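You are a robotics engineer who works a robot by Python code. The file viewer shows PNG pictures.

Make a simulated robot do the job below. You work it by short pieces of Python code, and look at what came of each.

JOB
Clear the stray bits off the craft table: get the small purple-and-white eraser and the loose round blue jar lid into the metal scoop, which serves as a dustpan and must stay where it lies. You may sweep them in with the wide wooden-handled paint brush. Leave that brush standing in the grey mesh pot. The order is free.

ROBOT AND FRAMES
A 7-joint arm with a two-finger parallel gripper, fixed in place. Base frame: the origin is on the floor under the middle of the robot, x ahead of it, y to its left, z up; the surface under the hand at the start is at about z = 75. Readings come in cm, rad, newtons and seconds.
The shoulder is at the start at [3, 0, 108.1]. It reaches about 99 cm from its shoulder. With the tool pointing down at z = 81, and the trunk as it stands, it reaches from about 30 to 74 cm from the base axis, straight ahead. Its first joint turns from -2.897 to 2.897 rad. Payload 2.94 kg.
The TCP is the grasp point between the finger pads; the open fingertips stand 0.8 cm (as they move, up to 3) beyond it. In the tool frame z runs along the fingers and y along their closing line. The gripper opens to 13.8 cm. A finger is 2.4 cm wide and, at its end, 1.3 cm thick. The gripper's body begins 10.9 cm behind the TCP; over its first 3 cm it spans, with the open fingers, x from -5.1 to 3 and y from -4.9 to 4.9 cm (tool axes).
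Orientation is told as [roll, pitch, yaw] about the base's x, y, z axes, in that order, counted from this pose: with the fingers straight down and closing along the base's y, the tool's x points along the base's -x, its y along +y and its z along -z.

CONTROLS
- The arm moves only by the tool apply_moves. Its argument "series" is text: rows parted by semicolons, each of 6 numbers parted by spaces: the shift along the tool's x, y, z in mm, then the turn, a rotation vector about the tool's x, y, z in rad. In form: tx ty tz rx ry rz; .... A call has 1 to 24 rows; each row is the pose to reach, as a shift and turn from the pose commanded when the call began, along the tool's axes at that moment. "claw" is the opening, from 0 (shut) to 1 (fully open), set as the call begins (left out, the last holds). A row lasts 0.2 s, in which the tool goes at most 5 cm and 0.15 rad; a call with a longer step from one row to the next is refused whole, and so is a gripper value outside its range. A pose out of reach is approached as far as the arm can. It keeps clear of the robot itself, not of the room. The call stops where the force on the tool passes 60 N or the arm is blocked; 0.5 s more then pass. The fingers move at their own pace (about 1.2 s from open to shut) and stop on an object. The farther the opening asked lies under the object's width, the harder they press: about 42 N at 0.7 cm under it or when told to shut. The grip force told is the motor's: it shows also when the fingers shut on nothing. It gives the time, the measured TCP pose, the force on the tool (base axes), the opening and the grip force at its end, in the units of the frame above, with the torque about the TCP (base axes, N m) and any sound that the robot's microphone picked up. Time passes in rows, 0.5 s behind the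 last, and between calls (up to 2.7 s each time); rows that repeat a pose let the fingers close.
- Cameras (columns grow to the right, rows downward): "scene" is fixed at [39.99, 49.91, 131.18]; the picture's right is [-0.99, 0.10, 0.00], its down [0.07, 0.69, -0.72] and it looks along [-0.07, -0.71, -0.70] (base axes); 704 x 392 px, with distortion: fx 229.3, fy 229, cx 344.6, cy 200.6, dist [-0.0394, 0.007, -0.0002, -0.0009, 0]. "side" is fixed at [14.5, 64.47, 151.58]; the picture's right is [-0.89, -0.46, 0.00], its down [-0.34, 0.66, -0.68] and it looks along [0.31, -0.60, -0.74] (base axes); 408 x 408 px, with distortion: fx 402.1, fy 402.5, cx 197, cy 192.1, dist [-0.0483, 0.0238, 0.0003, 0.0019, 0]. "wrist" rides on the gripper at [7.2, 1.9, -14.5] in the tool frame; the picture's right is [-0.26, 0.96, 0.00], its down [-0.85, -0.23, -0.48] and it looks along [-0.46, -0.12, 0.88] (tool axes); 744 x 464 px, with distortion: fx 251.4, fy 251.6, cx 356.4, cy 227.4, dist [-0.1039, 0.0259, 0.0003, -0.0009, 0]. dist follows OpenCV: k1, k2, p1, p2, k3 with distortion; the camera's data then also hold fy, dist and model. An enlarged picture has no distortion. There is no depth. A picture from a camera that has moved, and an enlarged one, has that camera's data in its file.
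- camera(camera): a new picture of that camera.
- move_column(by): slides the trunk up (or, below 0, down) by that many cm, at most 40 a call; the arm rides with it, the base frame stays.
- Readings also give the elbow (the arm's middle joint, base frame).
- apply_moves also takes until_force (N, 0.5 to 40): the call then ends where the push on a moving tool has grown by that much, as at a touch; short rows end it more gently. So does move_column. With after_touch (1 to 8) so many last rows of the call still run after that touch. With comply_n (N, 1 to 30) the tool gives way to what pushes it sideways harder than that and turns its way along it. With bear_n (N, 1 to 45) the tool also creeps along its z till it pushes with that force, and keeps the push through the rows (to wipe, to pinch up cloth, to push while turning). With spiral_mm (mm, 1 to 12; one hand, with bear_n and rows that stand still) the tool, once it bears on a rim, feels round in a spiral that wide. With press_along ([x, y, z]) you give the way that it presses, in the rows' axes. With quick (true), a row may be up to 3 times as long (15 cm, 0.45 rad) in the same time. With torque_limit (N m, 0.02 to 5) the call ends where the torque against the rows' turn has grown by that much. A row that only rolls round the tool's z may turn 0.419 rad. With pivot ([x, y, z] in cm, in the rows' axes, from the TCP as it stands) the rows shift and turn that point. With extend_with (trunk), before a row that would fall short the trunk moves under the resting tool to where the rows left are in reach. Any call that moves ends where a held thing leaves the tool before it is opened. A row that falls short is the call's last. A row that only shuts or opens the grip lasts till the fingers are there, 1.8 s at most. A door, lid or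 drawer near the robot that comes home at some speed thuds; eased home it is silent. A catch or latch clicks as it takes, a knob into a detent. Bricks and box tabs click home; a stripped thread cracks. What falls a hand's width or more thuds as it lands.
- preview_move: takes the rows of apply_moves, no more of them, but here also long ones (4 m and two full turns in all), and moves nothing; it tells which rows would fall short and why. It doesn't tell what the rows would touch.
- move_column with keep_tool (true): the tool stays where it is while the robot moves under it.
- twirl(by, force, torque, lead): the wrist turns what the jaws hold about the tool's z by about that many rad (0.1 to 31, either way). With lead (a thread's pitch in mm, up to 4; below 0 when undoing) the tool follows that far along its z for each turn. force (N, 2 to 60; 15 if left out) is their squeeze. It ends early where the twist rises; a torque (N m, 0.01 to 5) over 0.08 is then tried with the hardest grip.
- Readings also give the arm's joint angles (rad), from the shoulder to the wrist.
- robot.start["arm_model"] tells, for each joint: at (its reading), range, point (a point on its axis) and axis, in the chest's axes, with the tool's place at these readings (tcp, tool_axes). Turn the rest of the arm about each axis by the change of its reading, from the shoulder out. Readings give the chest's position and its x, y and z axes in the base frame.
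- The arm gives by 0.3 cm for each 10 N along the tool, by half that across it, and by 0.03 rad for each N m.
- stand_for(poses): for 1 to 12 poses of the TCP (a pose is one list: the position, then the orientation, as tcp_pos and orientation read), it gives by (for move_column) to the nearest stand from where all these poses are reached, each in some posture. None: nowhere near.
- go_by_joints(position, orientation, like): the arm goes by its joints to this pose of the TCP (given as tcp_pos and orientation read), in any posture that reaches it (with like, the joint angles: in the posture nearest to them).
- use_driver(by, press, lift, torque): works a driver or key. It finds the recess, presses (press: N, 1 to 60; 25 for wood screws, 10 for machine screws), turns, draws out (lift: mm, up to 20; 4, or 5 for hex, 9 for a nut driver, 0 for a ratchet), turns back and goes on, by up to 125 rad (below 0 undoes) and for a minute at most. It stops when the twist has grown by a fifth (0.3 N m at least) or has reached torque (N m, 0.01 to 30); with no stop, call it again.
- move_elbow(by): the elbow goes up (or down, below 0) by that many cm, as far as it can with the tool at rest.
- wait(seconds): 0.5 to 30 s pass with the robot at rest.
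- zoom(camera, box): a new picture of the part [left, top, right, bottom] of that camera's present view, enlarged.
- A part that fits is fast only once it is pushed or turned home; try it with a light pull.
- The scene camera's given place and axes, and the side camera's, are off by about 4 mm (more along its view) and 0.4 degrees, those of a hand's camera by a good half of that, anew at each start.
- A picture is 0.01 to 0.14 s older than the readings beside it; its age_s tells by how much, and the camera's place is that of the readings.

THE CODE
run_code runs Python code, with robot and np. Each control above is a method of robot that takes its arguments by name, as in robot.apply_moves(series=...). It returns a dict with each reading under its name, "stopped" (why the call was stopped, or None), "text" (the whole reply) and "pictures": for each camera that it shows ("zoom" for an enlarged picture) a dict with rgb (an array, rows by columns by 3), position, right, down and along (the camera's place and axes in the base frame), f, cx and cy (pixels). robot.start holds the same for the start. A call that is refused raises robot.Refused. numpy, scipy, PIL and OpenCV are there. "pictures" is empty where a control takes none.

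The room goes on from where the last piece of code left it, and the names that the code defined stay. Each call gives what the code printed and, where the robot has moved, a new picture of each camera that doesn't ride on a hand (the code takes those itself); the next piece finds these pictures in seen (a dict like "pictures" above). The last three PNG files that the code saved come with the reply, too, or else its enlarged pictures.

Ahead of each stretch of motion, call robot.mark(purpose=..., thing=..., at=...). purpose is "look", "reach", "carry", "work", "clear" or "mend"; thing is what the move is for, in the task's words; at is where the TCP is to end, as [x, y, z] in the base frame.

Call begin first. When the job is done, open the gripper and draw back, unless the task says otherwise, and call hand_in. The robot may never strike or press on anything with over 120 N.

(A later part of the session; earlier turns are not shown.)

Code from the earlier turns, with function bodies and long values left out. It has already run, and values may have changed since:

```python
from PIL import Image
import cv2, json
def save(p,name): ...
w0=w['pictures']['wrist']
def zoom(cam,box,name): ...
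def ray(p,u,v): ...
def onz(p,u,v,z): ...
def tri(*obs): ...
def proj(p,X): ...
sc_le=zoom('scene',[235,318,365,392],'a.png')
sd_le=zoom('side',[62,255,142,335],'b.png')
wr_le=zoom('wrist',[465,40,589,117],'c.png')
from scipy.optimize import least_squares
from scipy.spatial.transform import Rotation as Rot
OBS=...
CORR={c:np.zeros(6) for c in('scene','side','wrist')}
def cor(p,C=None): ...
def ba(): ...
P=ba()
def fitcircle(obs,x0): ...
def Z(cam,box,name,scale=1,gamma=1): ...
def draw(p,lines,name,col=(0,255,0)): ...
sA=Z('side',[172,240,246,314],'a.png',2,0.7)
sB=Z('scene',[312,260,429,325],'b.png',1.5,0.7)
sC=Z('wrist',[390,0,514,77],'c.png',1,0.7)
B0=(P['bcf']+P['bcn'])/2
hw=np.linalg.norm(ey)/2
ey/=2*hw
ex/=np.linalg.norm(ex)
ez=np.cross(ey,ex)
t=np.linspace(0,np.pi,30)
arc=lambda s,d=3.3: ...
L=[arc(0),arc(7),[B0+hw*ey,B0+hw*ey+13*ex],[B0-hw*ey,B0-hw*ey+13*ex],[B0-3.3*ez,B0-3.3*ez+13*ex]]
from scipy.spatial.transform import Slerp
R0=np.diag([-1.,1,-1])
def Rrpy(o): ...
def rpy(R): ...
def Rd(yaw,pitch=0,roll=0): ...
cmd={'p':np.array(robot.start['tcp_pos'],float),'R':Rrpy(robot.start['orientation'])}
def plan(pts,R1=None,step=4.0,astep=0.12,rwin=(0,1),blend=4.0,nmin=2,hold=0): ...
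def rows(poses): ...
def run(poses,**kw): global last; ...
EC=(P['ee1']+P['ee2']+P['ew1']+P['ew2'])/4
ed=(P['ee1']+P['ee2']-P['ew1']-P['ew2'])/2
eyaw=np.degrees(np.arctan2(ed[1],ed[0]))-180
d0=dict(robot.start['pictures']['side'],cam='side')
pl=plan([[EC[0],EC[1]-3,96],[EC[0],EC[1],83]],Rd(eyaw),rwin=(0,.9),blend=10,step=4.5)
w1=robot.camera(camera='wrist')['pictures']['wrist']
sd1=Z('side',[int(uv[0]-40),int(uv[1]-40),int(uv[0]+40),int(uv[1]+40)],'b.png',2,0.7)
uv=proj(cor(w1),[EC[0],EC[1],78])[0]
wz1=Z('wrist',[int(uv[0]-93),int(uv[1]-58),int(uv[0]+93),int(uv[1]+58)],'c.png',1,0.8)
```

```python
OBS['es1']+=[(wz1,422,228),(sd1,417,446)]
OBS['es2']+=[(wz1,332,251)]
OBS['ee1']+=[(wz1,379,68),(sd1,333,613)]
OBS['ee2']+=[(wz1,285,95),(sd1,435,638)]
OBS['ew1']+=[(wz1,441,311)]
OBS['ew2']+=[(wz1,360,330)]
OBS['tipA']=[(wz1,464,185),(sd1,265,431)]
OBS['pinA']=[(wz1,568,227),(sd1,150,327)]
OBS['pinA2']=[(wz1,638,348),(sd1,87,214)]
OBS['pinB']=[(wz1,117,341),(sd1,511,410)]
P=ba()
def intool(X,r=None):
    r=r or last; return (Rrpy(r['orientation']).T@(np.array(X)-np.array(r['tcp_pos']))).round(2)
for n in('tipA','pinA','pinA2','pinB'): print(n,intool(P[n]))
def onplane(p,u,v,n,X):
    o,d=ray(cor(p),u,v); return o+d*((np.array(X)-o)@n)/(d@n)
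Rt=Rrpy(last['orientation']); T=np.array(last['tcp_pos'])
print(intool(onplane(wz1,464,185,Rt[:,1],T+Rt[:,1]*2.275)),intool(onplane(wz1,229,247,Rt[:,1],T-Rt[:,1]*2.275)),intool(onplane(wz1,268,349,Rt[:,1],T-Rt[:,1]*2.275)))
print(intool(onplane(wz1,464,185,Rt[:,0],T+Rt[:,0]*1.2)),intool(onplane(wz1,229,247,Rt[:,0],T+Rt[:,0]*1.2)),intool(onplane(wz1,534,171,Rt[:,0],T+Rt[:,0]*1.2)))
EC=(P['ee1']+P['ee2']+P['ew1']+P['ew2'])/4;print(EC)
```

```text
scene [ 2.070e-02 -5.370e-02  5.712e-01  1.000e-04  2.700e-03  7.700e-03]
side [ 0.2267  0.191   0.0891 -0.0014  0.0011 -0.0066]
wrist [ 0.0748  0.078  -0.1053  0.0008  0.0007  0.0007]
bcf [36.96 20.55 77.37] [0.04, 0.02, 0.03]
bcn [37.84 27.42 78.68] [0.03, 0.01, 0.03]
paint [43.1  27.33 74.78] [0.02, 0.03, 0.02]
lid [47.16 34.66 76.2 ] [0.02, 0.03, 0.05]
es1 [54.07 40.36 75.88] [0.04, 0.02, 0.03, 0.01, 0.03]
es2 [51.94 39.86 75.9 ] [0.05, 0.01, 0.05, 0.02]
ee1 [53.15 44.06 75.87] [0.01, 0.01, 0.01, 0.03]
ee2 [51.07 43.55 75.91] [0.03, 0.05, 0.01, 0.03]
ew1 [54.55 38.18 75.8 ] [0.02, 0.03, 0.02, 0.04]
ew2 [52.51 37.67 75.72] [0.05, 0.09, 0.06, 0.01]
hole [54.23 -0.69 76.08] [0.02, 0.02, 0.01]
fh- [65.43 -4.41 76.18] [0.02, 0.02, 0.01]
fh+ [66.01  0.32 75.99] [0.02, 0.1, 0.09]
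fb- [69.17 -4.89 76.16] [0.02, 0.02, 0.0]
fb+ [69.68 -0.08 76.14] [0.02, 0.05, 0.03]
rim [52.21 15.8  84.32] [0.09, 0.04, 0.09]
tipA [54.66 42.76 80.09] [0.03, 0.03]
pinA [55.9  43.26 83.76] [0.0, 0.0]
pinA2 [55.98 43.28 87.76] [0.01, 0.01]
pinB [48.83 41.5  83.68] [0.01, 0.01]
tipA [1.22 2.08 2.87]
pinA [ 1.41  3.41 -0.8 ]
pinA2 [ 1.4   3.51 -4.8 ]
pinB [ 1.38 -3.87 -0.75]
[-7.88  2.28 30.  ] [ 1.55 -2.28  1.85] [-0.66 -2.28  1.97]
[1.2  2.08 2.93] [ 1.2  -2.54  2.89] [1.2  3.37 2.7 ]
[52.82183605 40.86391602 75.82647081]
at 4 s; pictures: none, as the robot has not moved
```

```python
r1=last
TOOLC=[('pinA','pinB',r1)]
def ba(show=None):
    names=list(OBS); X0=np.array([tri(*OBS[n])[0] for n in names])
    def f(x):
        C={c:x[6*i:6*i+6] for i,c in enumerate(('scene','side','wrist'))}
        r=[]; cache={}
        for c in C:
            s=0.6 if c=='wrist' else 1
            r+=list(C[c]/(s*np.array([.25,.25,.4,.004,.004,.004])))
        for i,n in enumerate(names):
            for p,u,v in OBS[n]:
                if id(p) not in cache: cache[id(p)]=cor(p,C)
                r+=list((proj(cache[id(p)],x[18+3*i:21+3*i])[0]-[u,v])/p['f']/0.0012)
        for a,b,rr in TOOLC:
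            m=(x[18+3*names.index(a):][:3]+x[18+3*names.index(b):][:3])/2
            r.append((Rrpy(rr['orientation']).T@(m-np.array(rr['tcp_pos'])))[1]/0.04)
        return np.array(r)
    s=least_squares(f,np.r_[np.zeros(18),X0.ravel()],loss='soft_l1',f_scale=2)
    for i,c in enumerate(('scene','side','wrist')): CORR[c]=s.x[6*i:6*i+6]; print(c,CORR[c].round(4))
    P={n:s.x[18+3*i:21+3*i] for i,n in enumerate(names)}
    for n in P:
        if show is None or n in show: print(n,P[n].round(2),tri(*[(cor(p),u,v) for p,u,v in OBS[n]])[1])
    return P
P=ba(['bcf','bcn','paint','lid','es1','es2','rim','hole'])
EC=(P['ee1']+P['ee2']+P['ew1']+P['ew2'])/4;print(EC,intool(P['tipA']))
assert np.linalg.norm(EC-[52.9,40.9,75.83])<0.3
g=[EC[0],EC[1],78.2]
r=run(plan([g],step=2.0))
r=run([(cmd['p'],cmd['R'])],claw=0.125)
w2=robot.camera(camera='wrist')['pictures']['wrist']; w2['cam']='wrist'
uv=proj(cor(d0),[EC[0],EC[1],77])[0]
sd2=Z('side',[int(uv[0]-34),int(uv[1]-34),int(uv[0]+34),int(uv[1]+34)],'b.png',2,0.7)
uv=proj(cor(w2),[EC[0],EC[1],76])[0]
wz2=Z('wrist',[int(uv[0]-93),int(uv[1]-58),int(uv[0]+93),int(uv[1]+58)],'c.png',1,0.8)
```

```text
scene [-7.74e-02 -5.67e-02  5.68e-01 -1.00e-04  1.90e-03  1.04e-02]
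side [ 0.0987  0.1767  0.2405 -0.0005  0.0004 -0.0045]
wrist [ 0.2788  0.1184 -0.1355 -0.001  -0.0004  0.0018]
bcf [37.17 20.65 77.58] [0.03, 0.02, 0.03]
bcn [38.04 27.49 78.88] [0.03, 0.01, 0.03]
paint [43.3 27.4 75. ] [0.02, 0.03, 0.02]
lid [47.35 34.69 76.42] [0.02, 0.03, 0.05]
es1 [54.24 40.36 76.11] [0.04, 0.02, 0.03, 0.01, 0.03]
es2 [52.13 39.86 76.12] [0.05, 0.01, 0.05, 0.01]
hole [54.34 -0.54 76.33] [0.02, 0.02, 0.01]
rim [52.34 15.91 84.54] [0.09, 0.04, 0.08]
[53.00291961 40.85839104 76.05554513] [1.17 2.24 2.66]
time: 5.5
tcp_pos: [53.05, 40.97, 77.96]
orientation: [0.002, -0.002, -1.331]
ft_force: [-0.3, -0.2, 0.3]
ft_torque: [0.0, 0.0, -0.02]
grip_width: 4.55
finger_force: 0.1
joint angles: [-0.757, 1.098, -0.143, 1.058, 0.148, 0.993, 1.943]
elbow: [27.66, 22.88, 121.6]
joints allow a turn about the tool's z of: [1.222, -5.411]
trunk travel left (down, up): [-30.1, 15.3]
chest position: [-0.01, 0.11, 108.0]
chest axes: [[1.0, 0.0, 0.0001], [0.0, 1.0, 0.0001], [-0.0001, -0.0001, 1.0]]
cmd [53.   40.86 78.2 ] [ 0.     0.    -1.333]
time: 6.7
tcp_pos: [53.0, 41.04, 78.17]
orientation: [0.004, -0.002, -1.331]
ft_force: [-0.7, -0.3, -0.2]
mean force: [-0.19, -0.14, 0.05]
ft_torque: [0.0, -0.02, 0.01]
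grip_width: 2.2
finger_force: 24.2
joint angles: [-0.759, 1.1, -0.143, 1.054, 0.148, 0.995, 1.943]
elbow: [27.78, 23.03, 121.37]
joints allow a turn about the tool's z of: [1.222, -5.411]
trunk travel left (down, up): [-30.1, 15.3]
chest position: [-0.01, 0.11, 108.0]
chest axes: [[1.0, 0.0, 0.0], [0.0, 1.0, 0.0], [0.0, 0.0, 1.0]]
cmd [53.   40.86 78.2 ] [ 0.     0.    -1.333]
at 7 s; pictures: scene, side, b.png, c.png
```

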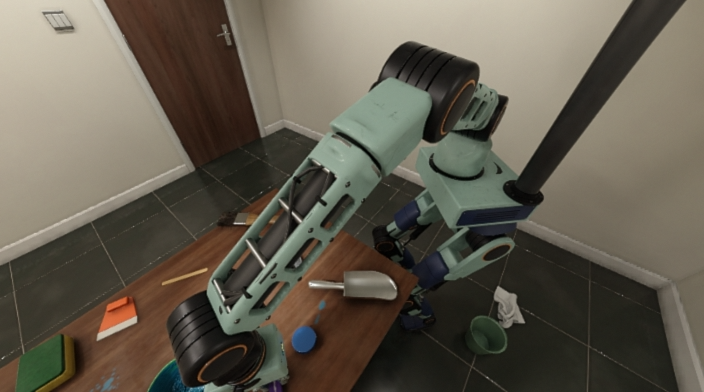

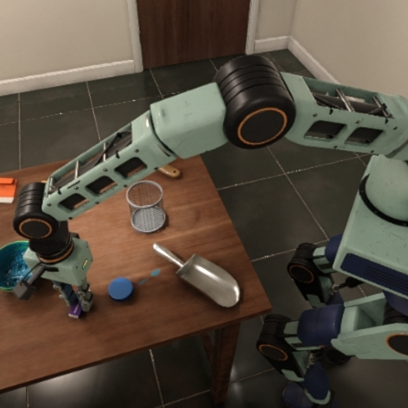

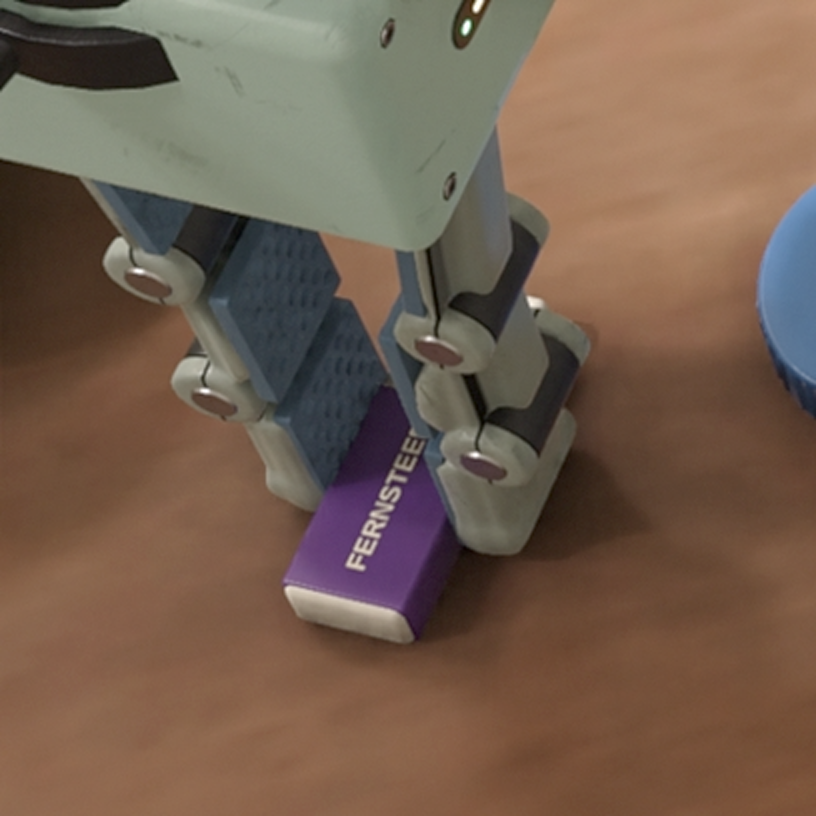

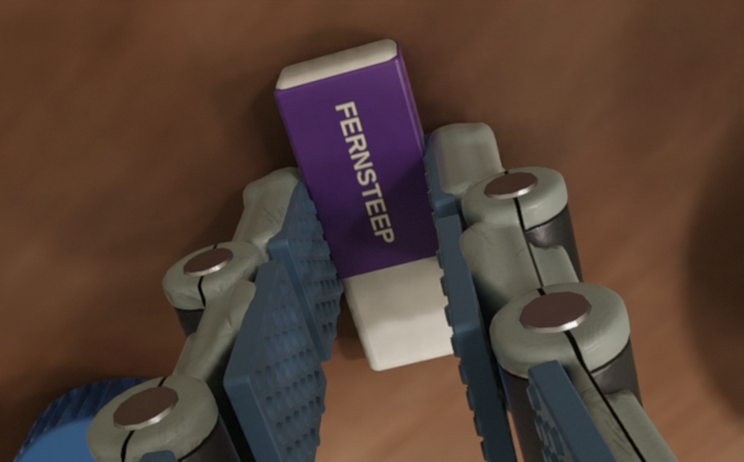

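```python
B0=(P['bcf']+P['bcn'])/2; ey=P['bcn']-P['bcf']; hw=np.linalg.norm(ey)/2; ey/=2*hw
ex=np.cross([0,0,1],ey); ex/=np.linalg.norm(ex); ez=np.cross(ey,ex)
syaw=np.degrees(np.arctan2(-ex[1],-ex[0])); print(B0,syaw)
E1=B0+3.95*ex
robot.mark(purpose='carry',thing='purple-and-white eraser',at=[float(E1[0]),float(E1[1]),79.2])
pl=plan([[cmd['p'][0],cmd['p'][1],87],[E1[0],E1[1],87.5],[E1[0],E1[1],83.5]],Rd(syaw),rwin=(.1,.9),blend=6,step=3.5)
print(len(pl))
r=run(pl)
w3=robot.camera(camera='wrist')['pictures']['wrist']; w3['cam']='wrist'
uv=proj(cor(w3),B0+6*ex-[0,0,2])[0]
wz3=Z('wrist',[int(uv[0]-186),max(0,int(uv[1]-126)),int(uv[0]+186),max(0,int(uv[1]-126))+232],'c.png',1.5,0.8)
sd3=Z('side',[165,230,250,315],'a.png',2,0.7)
sc3=Z('scene',[312,250,429,315],'b.png',1.5,0.7)
```

```text
[37.60519136 24.07097628 78.23206866] -7.313500800887182
19
time: 10.8
tcp_pos: [33.76, 24.65, 83.45]
orientation: [-0.002, 0.002, -0.126]
ft_force: [-0.7, 0.8, -0.1]
ft_torque: [0.0, 0.0, 0.01]
grip_width: 2.2
finger_force: 24.5
joint angles: [-0.586, 0.449, 0.101, 2.161, -0.084, 0.536, 0.876]
elbow: [18.26, 10.61, 139.34]
joints allow a turn about the tool's z of: [3.142, -4.712]
trunk travel left (down, up): [-30.1, 15.3]
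chest position: [-0.01, 0.1, 108.0]
chest axes: [[1.0, 0.0, 0.0], [0.0, 1.0, 0.0001], [0.0, -0.0001, 1.0]]
cmd [33.69 24.57 83.5 ] [ 0.     0.    -0.128]
at 11 s; pictures: scene, side, c.png, a.png, b.png
```

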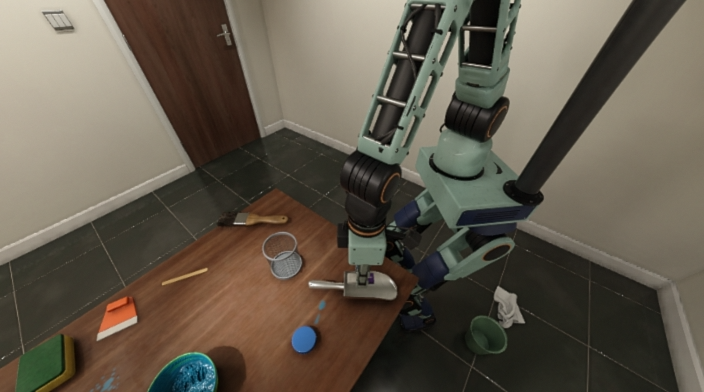

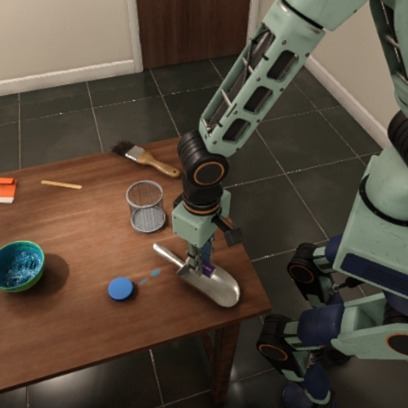

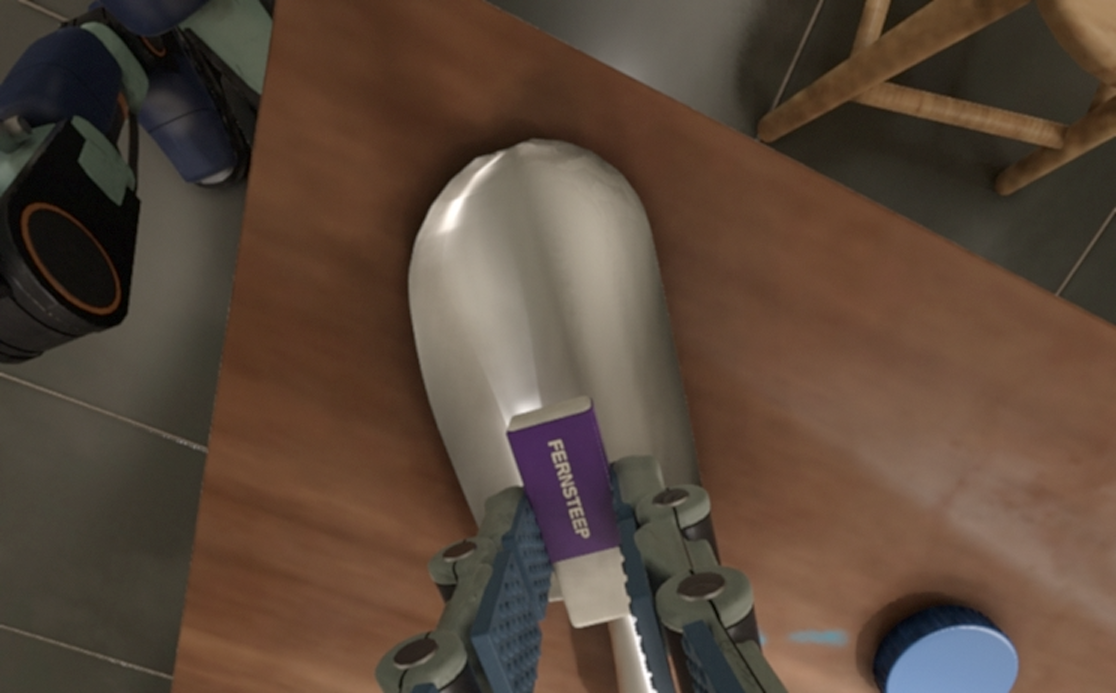

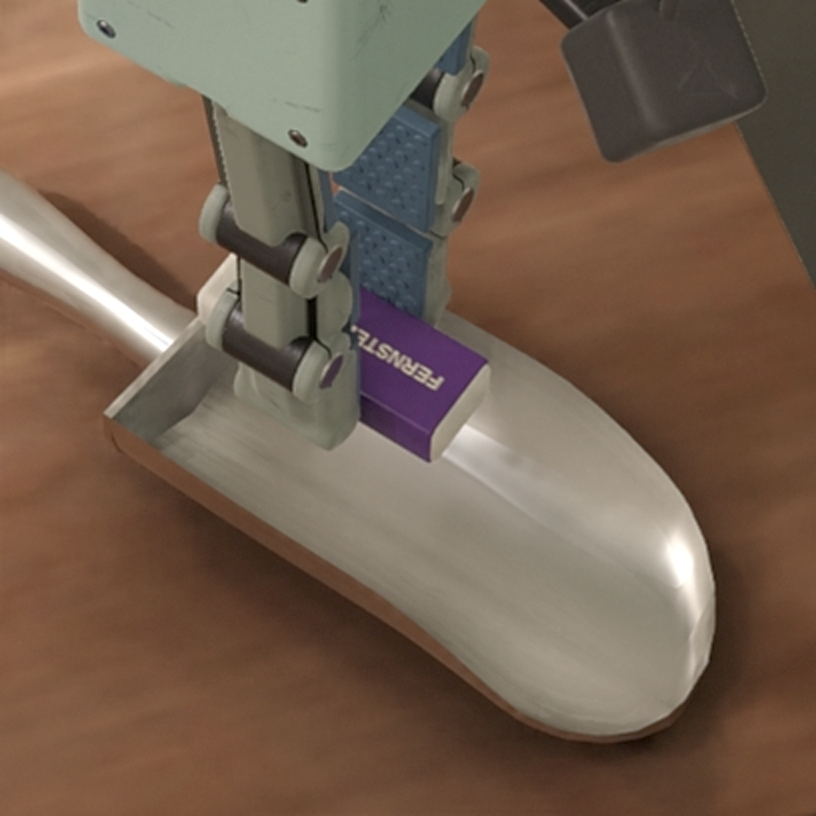

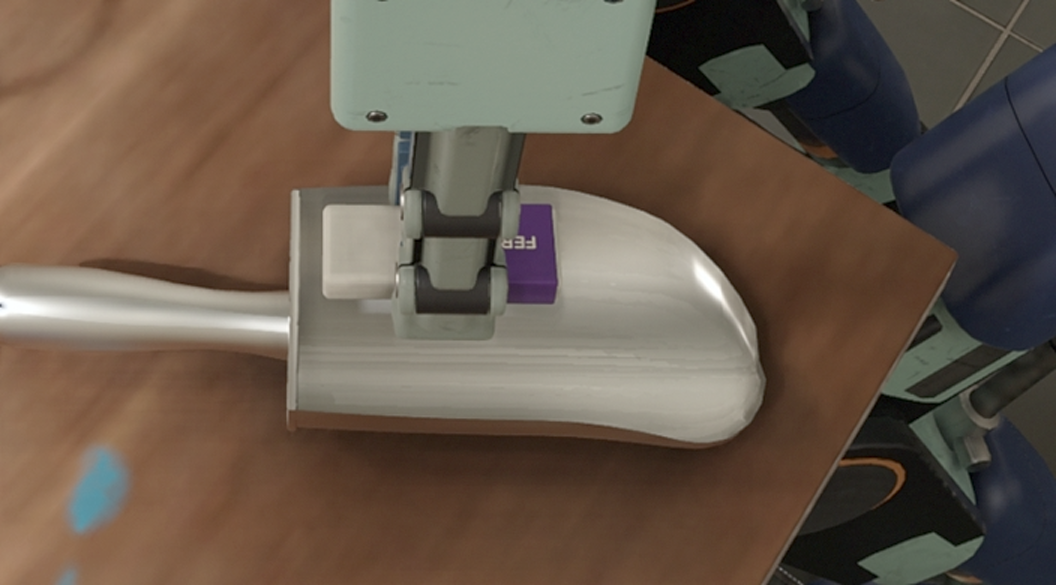

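```python
arc=lambda s,d=3.2: B0+s*ex+np.outer(np.cos(t),ey)*hw-np.outer(np.sin(t),ez)*d
L=[arc(0),arc(4),arc(7),arc(9.5),[B0+hw*ey,B0+hw*ey+13*ex],[B0-hw*ey,B0-hw*ey+13*ex],[B0-3.2*ez,B0-3.2*ez+13*ex]]
draw(wz3,L,'c.png')
ctri=lambda *o: tri(*[(cor(p),u,v) for p,u,v in o])
def insc(X): 
    d=np.array(X)-B0; return np.round([d@ex,d@np.cross(ex,[0,0,1]),X[2]],2)
for o in [[(wz3,533,139),(sd3,710,658),(sc3,764,375)],[(wz3,508,432),(sd3,487,361),(sc3,551,205)],[(wz3,593,408),(sd3,431,432),(sc3,556,282)],[(wz3,572,626),(sc3,326,207)]]:
    X,e=ctri(*o); print(X,e,insc(X),intool(X))
```

```text
[24.87 26.72 77.24] [0.29, 0.83, 0.56] [12.97  1.01 77.24] [9.07 0.95 6.23]
[30.75 23.99 81.56] [0.06, 0.06, 0.04] [ 6.79 -0.95 81.56] [ 2.9  -1.03  1.9 ]
[31.03 26.13 81.6 ] [0.02, 0.03, 0.02] [ 6.78  1.21 81.6 ] [2.89 1.13 1.85]
[36.65 23.21 81.43] [0.07, 0.07] [ 0.84 -0.98 81.43] [-3.05 -1.06  2.02]
at 11 s; pictures: c.png
```

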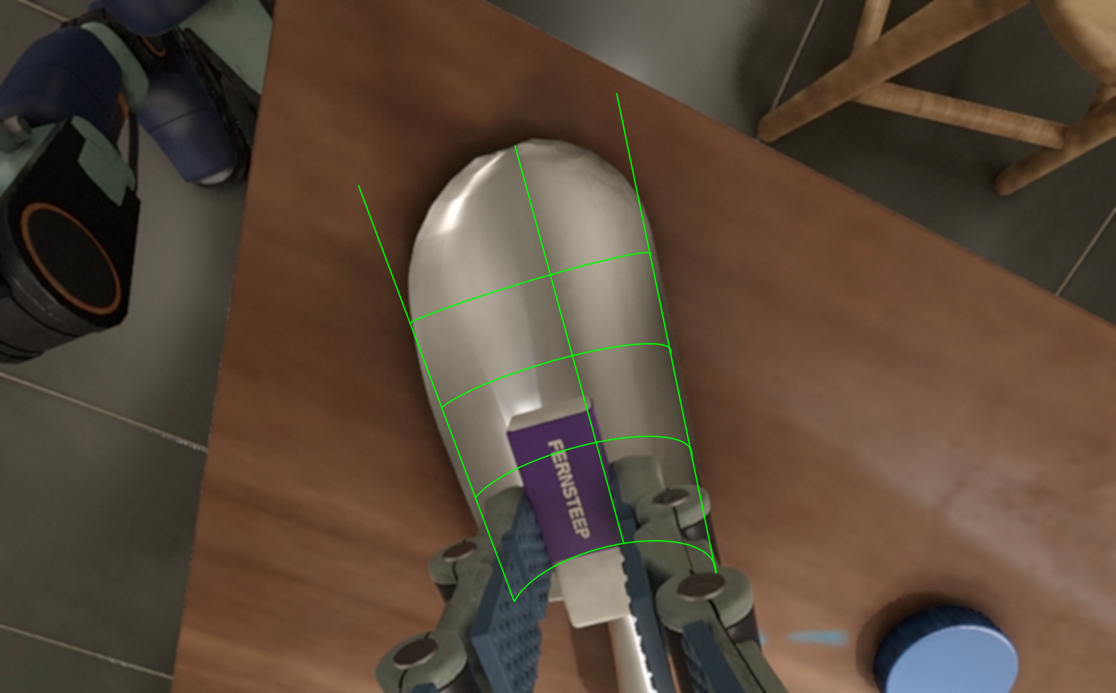

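```python
E2=B0+3.7*ex
r=run(plan([[E2[0],E2[1],79.05]],step=1.5),until_force=2.0)
sd4=Z('side',[165,230,250,315],'a.png',2,0.7)
sc4=Z('scene',[312,250,429,315],'b.png',1.5,0.7)
wz4=Z('wrist',[170,20,542,252],'c.png',1.5,0.8)
```

```text
!! short of aim [33.93529281 24.54198009 79.05      ]
time: 13.5
tcp_pos: [34.08, 24.73, 78.93]
orientation: [-0.002, 0.002, -0.126]
ft_force: [0.1, 0.3, -0.1]
ft_torque: [0.02, -0.03, 0.03]
grip_width: 2.2
finger_force: 23.4
joint angles: [-0.604, 0.564, 0.08, 2.157, -0.101, 0.424, 0.888]
elbow: [20.86, 12.92, 136.53]
joints allow a turn about the tool's z of: [3.142, -4.887]
trunk travel left (down, up): [-30.1, 15.3]
chest position: [-0.01, 0.11, 108.0]
chest axes: [[1.0, 0.0, 0.0], [0.0, 1.0, 0.0], [0.0, 0.0, 1.0]]
stopped in row 4: the force on the tool changed by as much as was asked; the commanded pose now lies on the row's line, as far along as the tool got
cmd [34.08 24.73 78.93] [-0.002  0.002 -0.126]
at 13 s; pictures: scene, side, a.png, b.png, c.png
```

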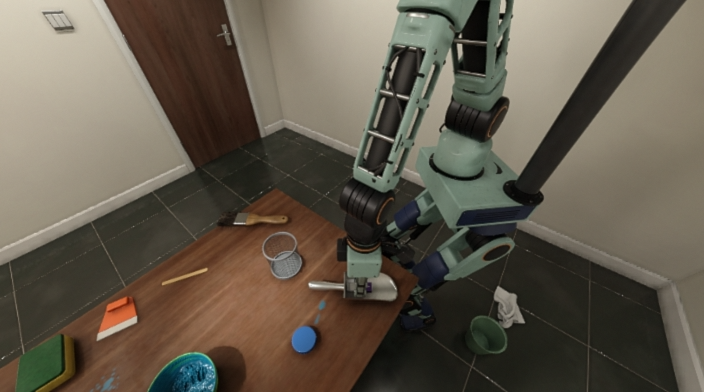

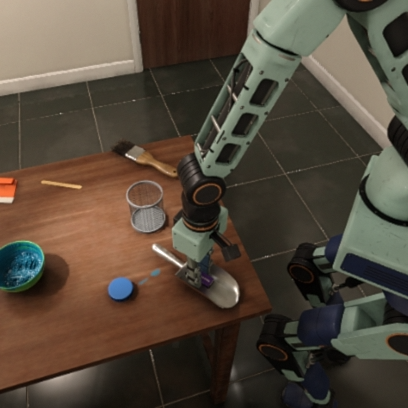

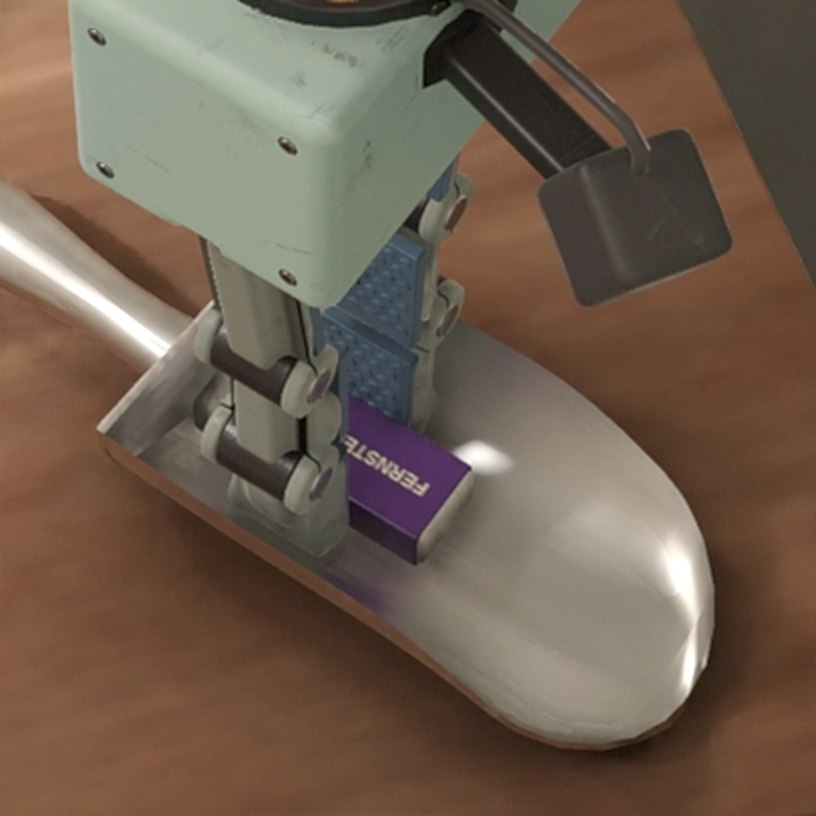

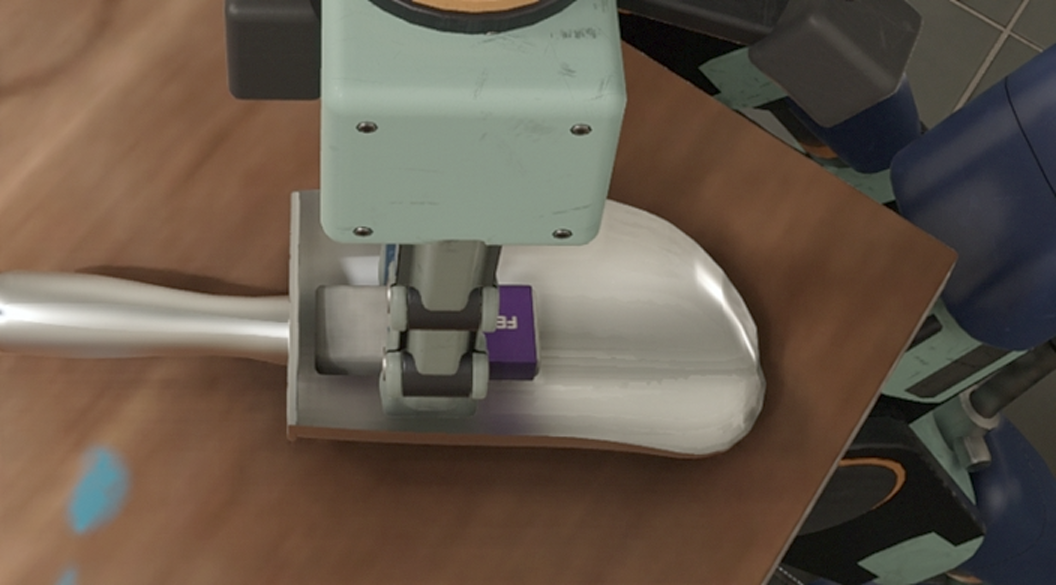

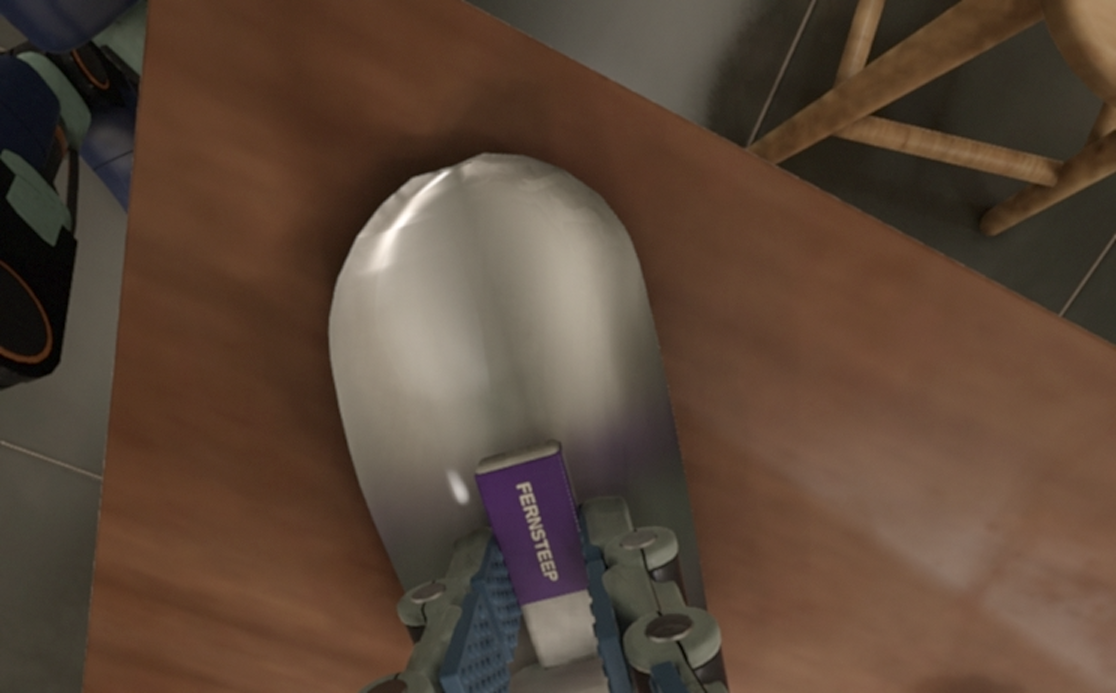

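```python
cmd['p']=np.array([E2[0],E2[1],79.05]); cmd['R']=Rd(syaw)
robot.mark(purpose='clear',thing='purple-and-white eraser',at=[float(E2[0]),float(E2[1]),84.5])
ps=[(cmd['p']+[0,0,dz],cmd['R']) for dz in (0.2,0.3,0.5,1.5,3.2,4.7,5.45)]
r=run(ps,claw=0.195)
sd4=Z('side',[165,230,250,315],'a.png',2,0.7)
sc4=Z('scene',[312,250,429,315],'b.png',1.5,0.7)
wz4=Z('wrist',[170,20,542,252],'c.png',1.5,0.8)
print(fitcircle([(sd_le,474/2,350/2),(sd_le,718/2,320/2),(sd_le,610/2,226/2),(sd_le,580/2,444/2)]+[(sc_le,u,v) for u,v in [(315,118),(435,100),(383,42),(367,175)]]+[(wr_le,u,v) for u,v in [(192,215),(343,150),(295,90),(235,265)]],[47,35,76,2.5]))
```

```text
time: 15.3
tcp_pos: [33.94, 24.6, 84.58]
orientation: [0.004, -0.002, -0.126]
ft_force: [0.6, -0.1, -0.5]
ft_torque: [-0.03, 0.0, -0.01]
grip_width: 2.79
finger_force: 0.1
joint angles: [-0.583, 0.426, 0.101, 2.154, -0.077, 0.56, 0.866]
elbow: [17.93, 10.26, 139.62]
joints allow a turn about the tool's z of: [3.142, -4.712]
trunk travel left (down, up): [-30.1, 15.3]
chest position: [-0.0, 0.12, 108.0]
chest axes: [[1.0, 0.0, -0.0001], [0.0, 1.0, -0.0001], [0.0001, 0.0001, 1.0]]
cmd [33.94 24.54 84.5 ] [ 0.     0.    -0.128]
(array([47.4 , 34.64, 76.44,  2.5 ]), array([ 0.02, -0.02, -0.  ,  0.02, -0.  ,  0.04,  0.  , -0.04, -0.02,
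       -0.01, -0.01,  0.02]))
at 15 s; pictures: scene, side, a.png, b.png, c.png
```

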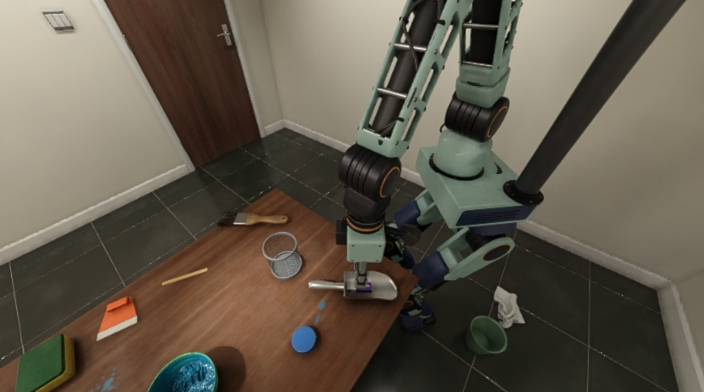

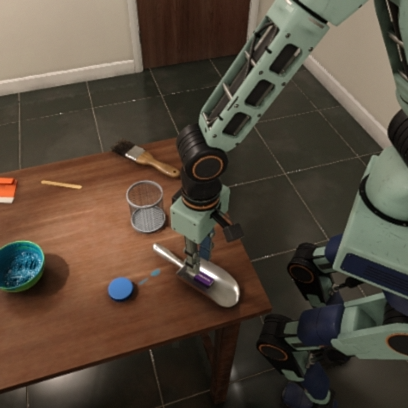

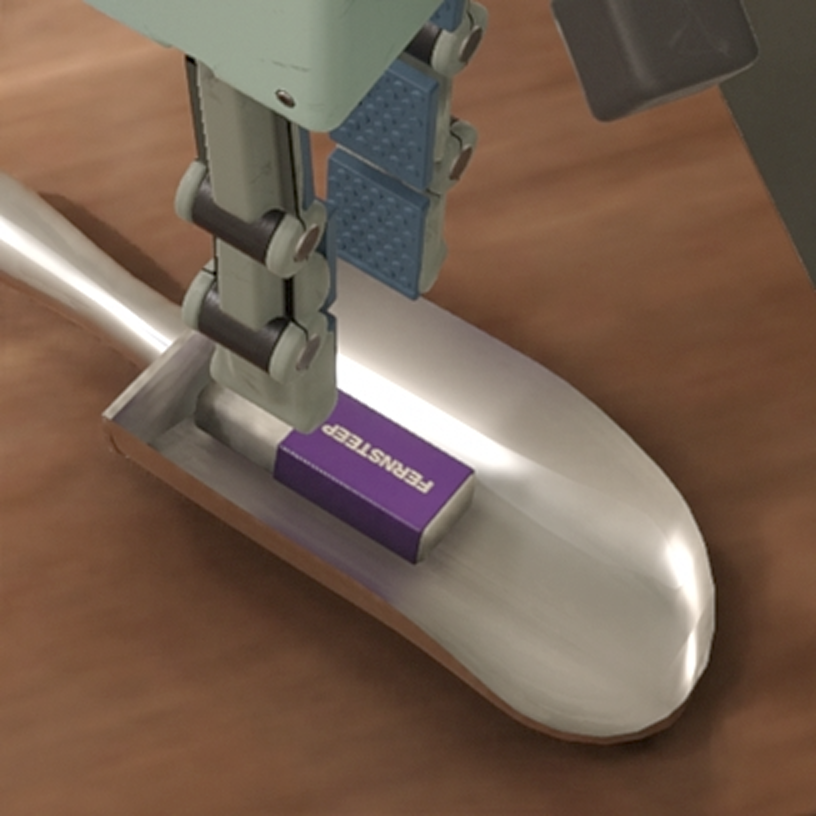

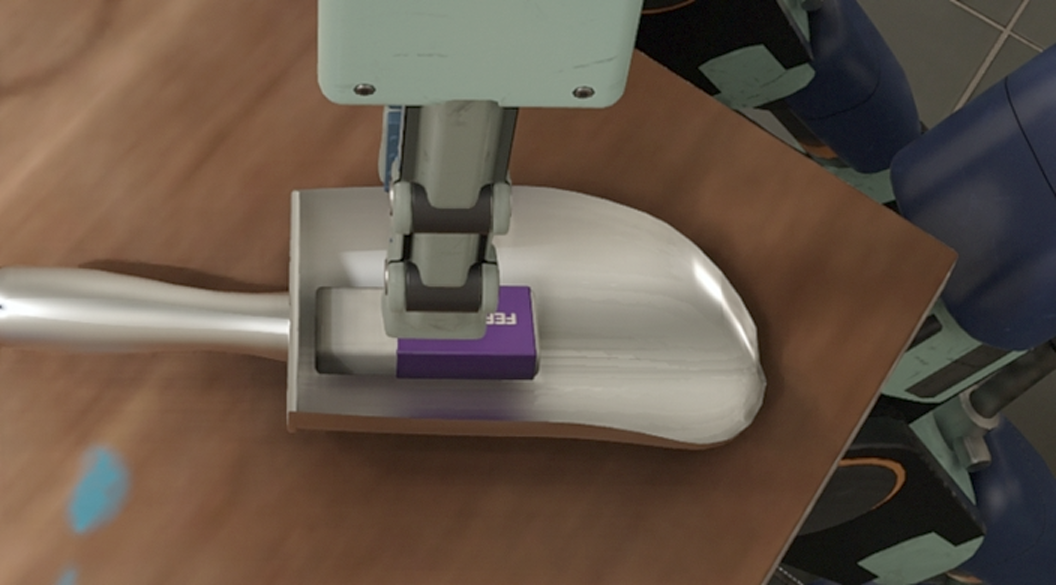

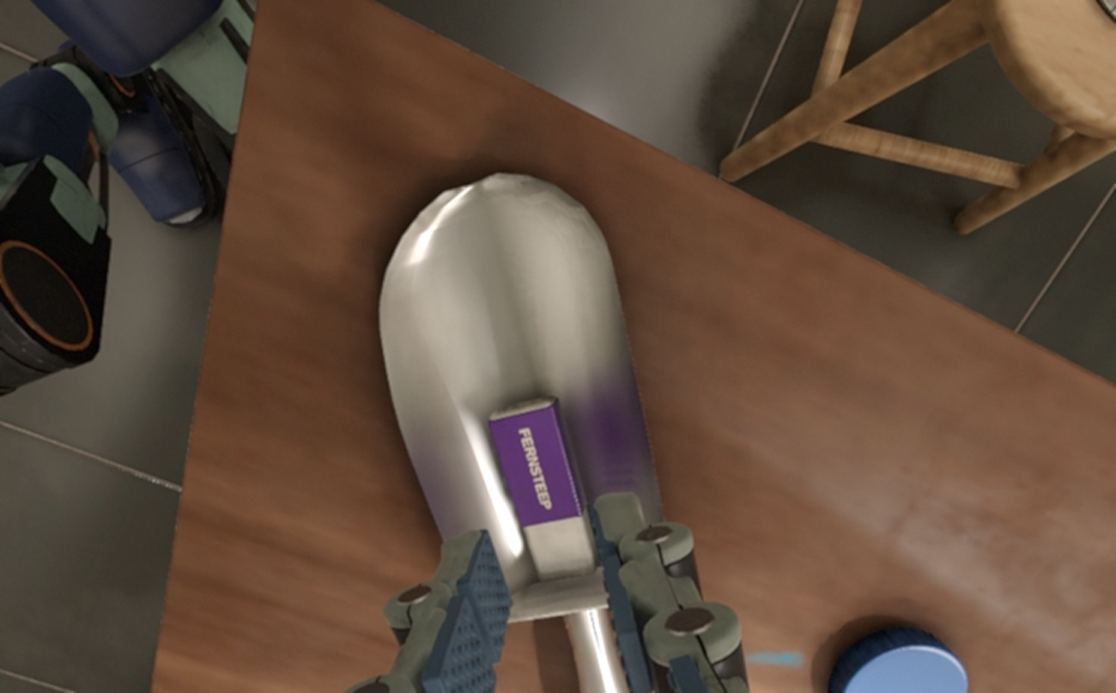

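```python
for o in [[(wz4,489,420),(sd4,472,468),(sc4,530,287)],[(wz4,556,404),(sd4,420,531),(sc4,533,355)]]:
    X,e=ctri(*o); print(X,e,insc(X))
def curve(pa,A,pb,Bc):
    Bc=np.array(Bc,float); tt=np.linspace(0,len(Bc)-1,300)
    Bd=np.stack([np.interp(tt,range(len(Bc)),Bc[:,k]) for k in(0,1)],1)
    ca,cb=cor(pa),cor(pb); rb=[ray(cb,*b) for b in Bd]
    for a in A:
        o,d=ray(ca,*a); e=[abs((ob-o)@np.cross(d,db))/np.linalg.norm(np.cross(d,db)) for ob,db in rb]
        X,er=tri((ca,*a),(cb,*Bd[int(np.argmin(e))])); print(insc(X),er)
print('far');curve(wz4,[(430,515),(395,410),(380,320),(387,265),(405,230),(440,192),(500,174)],sc4,[(300,191),(530,186),(600,198),(660,221),(700,248),(735,288),(756,328),(765,380),(757,413)])
print('near');curve(wz4,[(657,490),(639,390),(621,300),(606,243),(583,206),(530,177),(500,174)],sc4,[(298,412),(450,416),(560,421),(640,433),(700,443),(733,437),(757,413),(765,380),(756,328)])
```

```text
[30.93 23.96 76.92] [0.01, 0.02, 0.02] [ 6.61 -0.96 76.92]
[31.23 26.1  77.32] [0.05, 0.05, 0.07] [ 6.58  1.2  77.32]
far
[ 4.21 -3.79 77.27] [0.02, 0.02]
[ 7.76 -3.62 77.41] [0.0, 0.0]
[10.26 -3.28 76.63] [0.0, 0.0]
[11.6  -2.61 76.24] [0.0, 0.0]
[12.34 -1.81 75.98] [0.0, 0.0]
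[12.97 -0.5  75.87] [0.0, 0.0]
[13.02  1.28 74.98] [0.0, 0.0]
near
[ 3.73  3.64 79.23] [0.01, 0.01]
[ 6.69  3.71 79.17] [0.0, 0.0]
[ 9.04  3.76 78.6 ] [0.0, 0.0]
[10.46  3.72 77.99] [0.01, 0.01]
[11.49  3.35 77.39] [0.0, 0.0]
[12.62  2.13 76.04] [0.0, 0.0]
[13.01  1.28 75.02] [0.0, 0.0]
at 15 s; pictures: none, as the robot has not moved
```

```python
LC=np.array([47.36,34.56,78.3])
robot.mark(purpose='reach',thing='blue jar lid',at=LC.tolist())
pl=plan([[LC[0],LC[1],85],LC],Rd(38),rwin=(0,.8),blend=4,step=3.5)
r=run(pl,claw=0.56)
assert not r['stopped']
r=run([(cmd['p'],cmd['R'])],claw=0.335)
uv=proj(cor(d0),[LC[0],LC[1],77])[0]
sd5=Z('side',[int(uv[0]-34),int(uv[1]-34),int(uv[0]+34),int(uv[1]+34)],'b.png',2,0.7)
wz5=Z('wrist',[263,150,449,266],'c.png',1,0.8)
```

```text
time: 18.2
tcp_pos: [47.5, 34.65, 78.26]
orientation: [-0.004, -0.001, 0.661]
ft_force: [0.4, -0.2, 0.4]
ft_torque: [-0.02, 0.01, -0.05]
grip_width: 7.66
finger_force: 0.1
joint angles: [-0.499, 0.89, 0.244, 1.51, -0.276, 0.777, 0.194]
elbow: [29.06, 15.05, 128.3]
joints allow a turn about the tool's z of: [3.665, -3.665]
trunk travel left (down, up): [-30.1, 15.3]
chest position: [-0.01, 0.11, 108.0]
chest axes: [[1.0, 0.0, 0.0], [0.0, 1.0, 0.0], [0.0, 0.0, 1.0]]
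cmd [47.36 34.56 78.3 ] [0.    0.    0.663]
time: 19.4
tcp_pos: [47.5, 34.66, 78.25]
orientation: [-0.004, -0.001, 0.661]
ft_force: [0.0, 0.4, -0.6]
mean force: [-0.09, 0.07, -0.19]
ft_torque: [-0.01, 0.02, 0.02]
grip_width: 5.04
finger_force: 20.9
joint angles: [-0.499, 0.89, 0.244, 1.51, -0.276, 0.777, 0.194]
elbow: [29.06, 15.05, 128.3]
joints allow a turn about the tool's z of: [3.665, -3.665]
trunk travel left (down, up): [-30.1, 15.3]
chest position: [-0.01, 0.11, 108.0]
chest axes: [[1.0, 0.0, 0.0], [0.0, 1.0, 0.0], [0.0, 0.0, 1.0]]
cmd [47.36 34.56 78.3 ] [0.    0.    0.663]
at 19 s; pictures: scene, side, b.png, c.png
```

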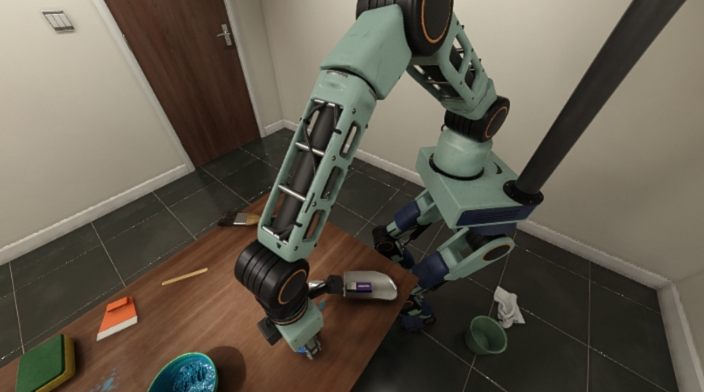

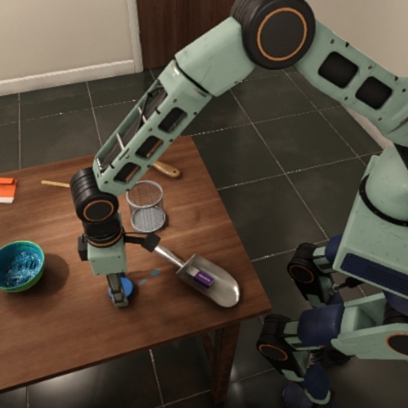

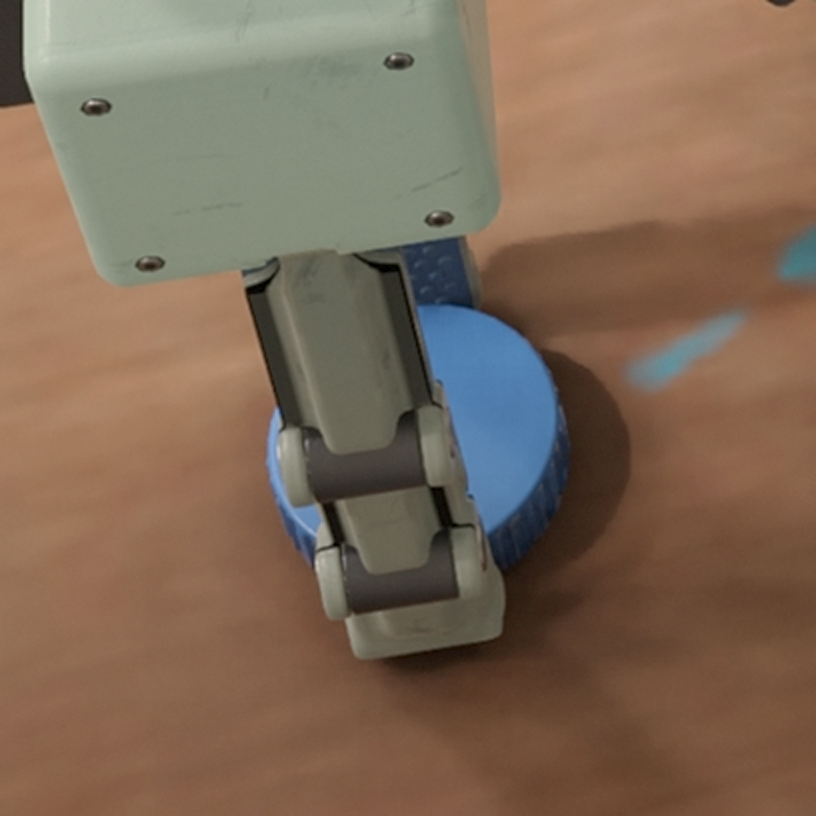

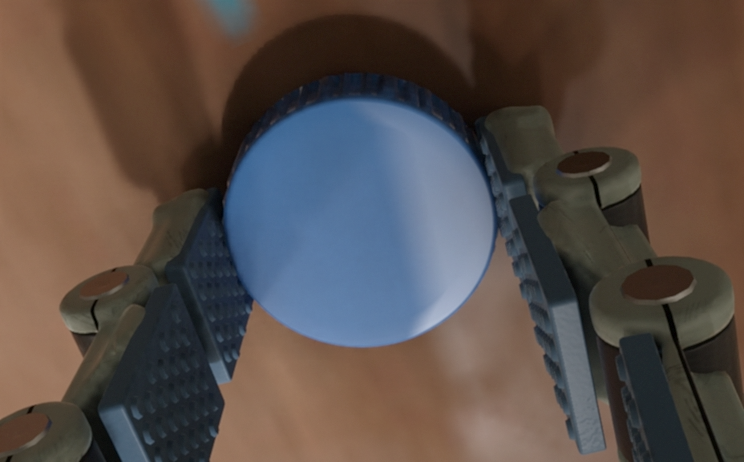

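```python
c,_=fitcircle([(wz5,224,222),(wz5,496,215),(wz5,360,97),(wz5,362,347),(wz5,262,132),(wz5,455,310),(sd5,268,445),(sd5,558,420),(sd5,445,306)],[47,35,76.4,2.5]); print(c,intool(c[:3]))
lid_t=intool(c[:3])
RL=np.stack([np.cross(ex,-ez),ex,-ez],1); print(np.degrees(rpy(RL)))
LT=B0+9.35*ex+ez*1.6-RL[:,0]*lid_t[0]-np.array([.08,.08,0])
robot.mark(purpose='carry',thing='blue jar lid',at=LT.tolist())
pl=plan([[LC[0],LC[1],86],LT+ez*7.5,LT+ez*3.5],RL,rwin=(.1,.9),blend=5,step=3.5)
pv=robot.preview_move(series=rows(pl+[(LT,RL)]))['text'];print(len(pl),pv)
assert 'every row' in pv and abs(lid_t[0])<0.4
r=run(pl)
sd6=Z('side',[165,230,250,315],'a.png',2,0.7)
sc6=Z('scene',[312,250,429,315],'b.png',1.5,0.7)
wz6=Z('wrist',[170,80,542,312],'c.png',1.5,0.8)
draw(wz6,L,'c.png')
```

```text
[47.44 34.67 76.27  2.52] [0.04 0.05 1.98]
[-6.36110936e-15 -1.06771964e+01  8.26864992e+01]
13 every row is in reach
time: 22.5
tcp_pos: [28.27, 24.33, 83.25]
orientation: [-0.001, -0.186, 1.445]
ft_force: [-0.2, -0.4, -0.3]
ft_torque: [-0.03, 0.0, 0.0]
grip_width: 5.04
finger_force: 20.3
joint angles: [-0.155, 0.384, 0.56, 2.423, -0.281, 0.265, -0.51]
elbow: [18.53, 4.33, 140.41]
joints allow a turn about the tool's z of: [4.887, -3.316]
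trunk travel left (down, up): [-30.1, 15.3]
chest position: [-0.01, 0.11, 108.0]
chest axes: [[1.0, 0.0, 0.0], [0.0, 1.0, 0.0], [0.0, 0.0, 1.0]]
cmd [28.14 24.28 83.25] [-0.    -0.186  1.443]
at 22 s; pictures: scene, side, a.png, b.png, c.png
```

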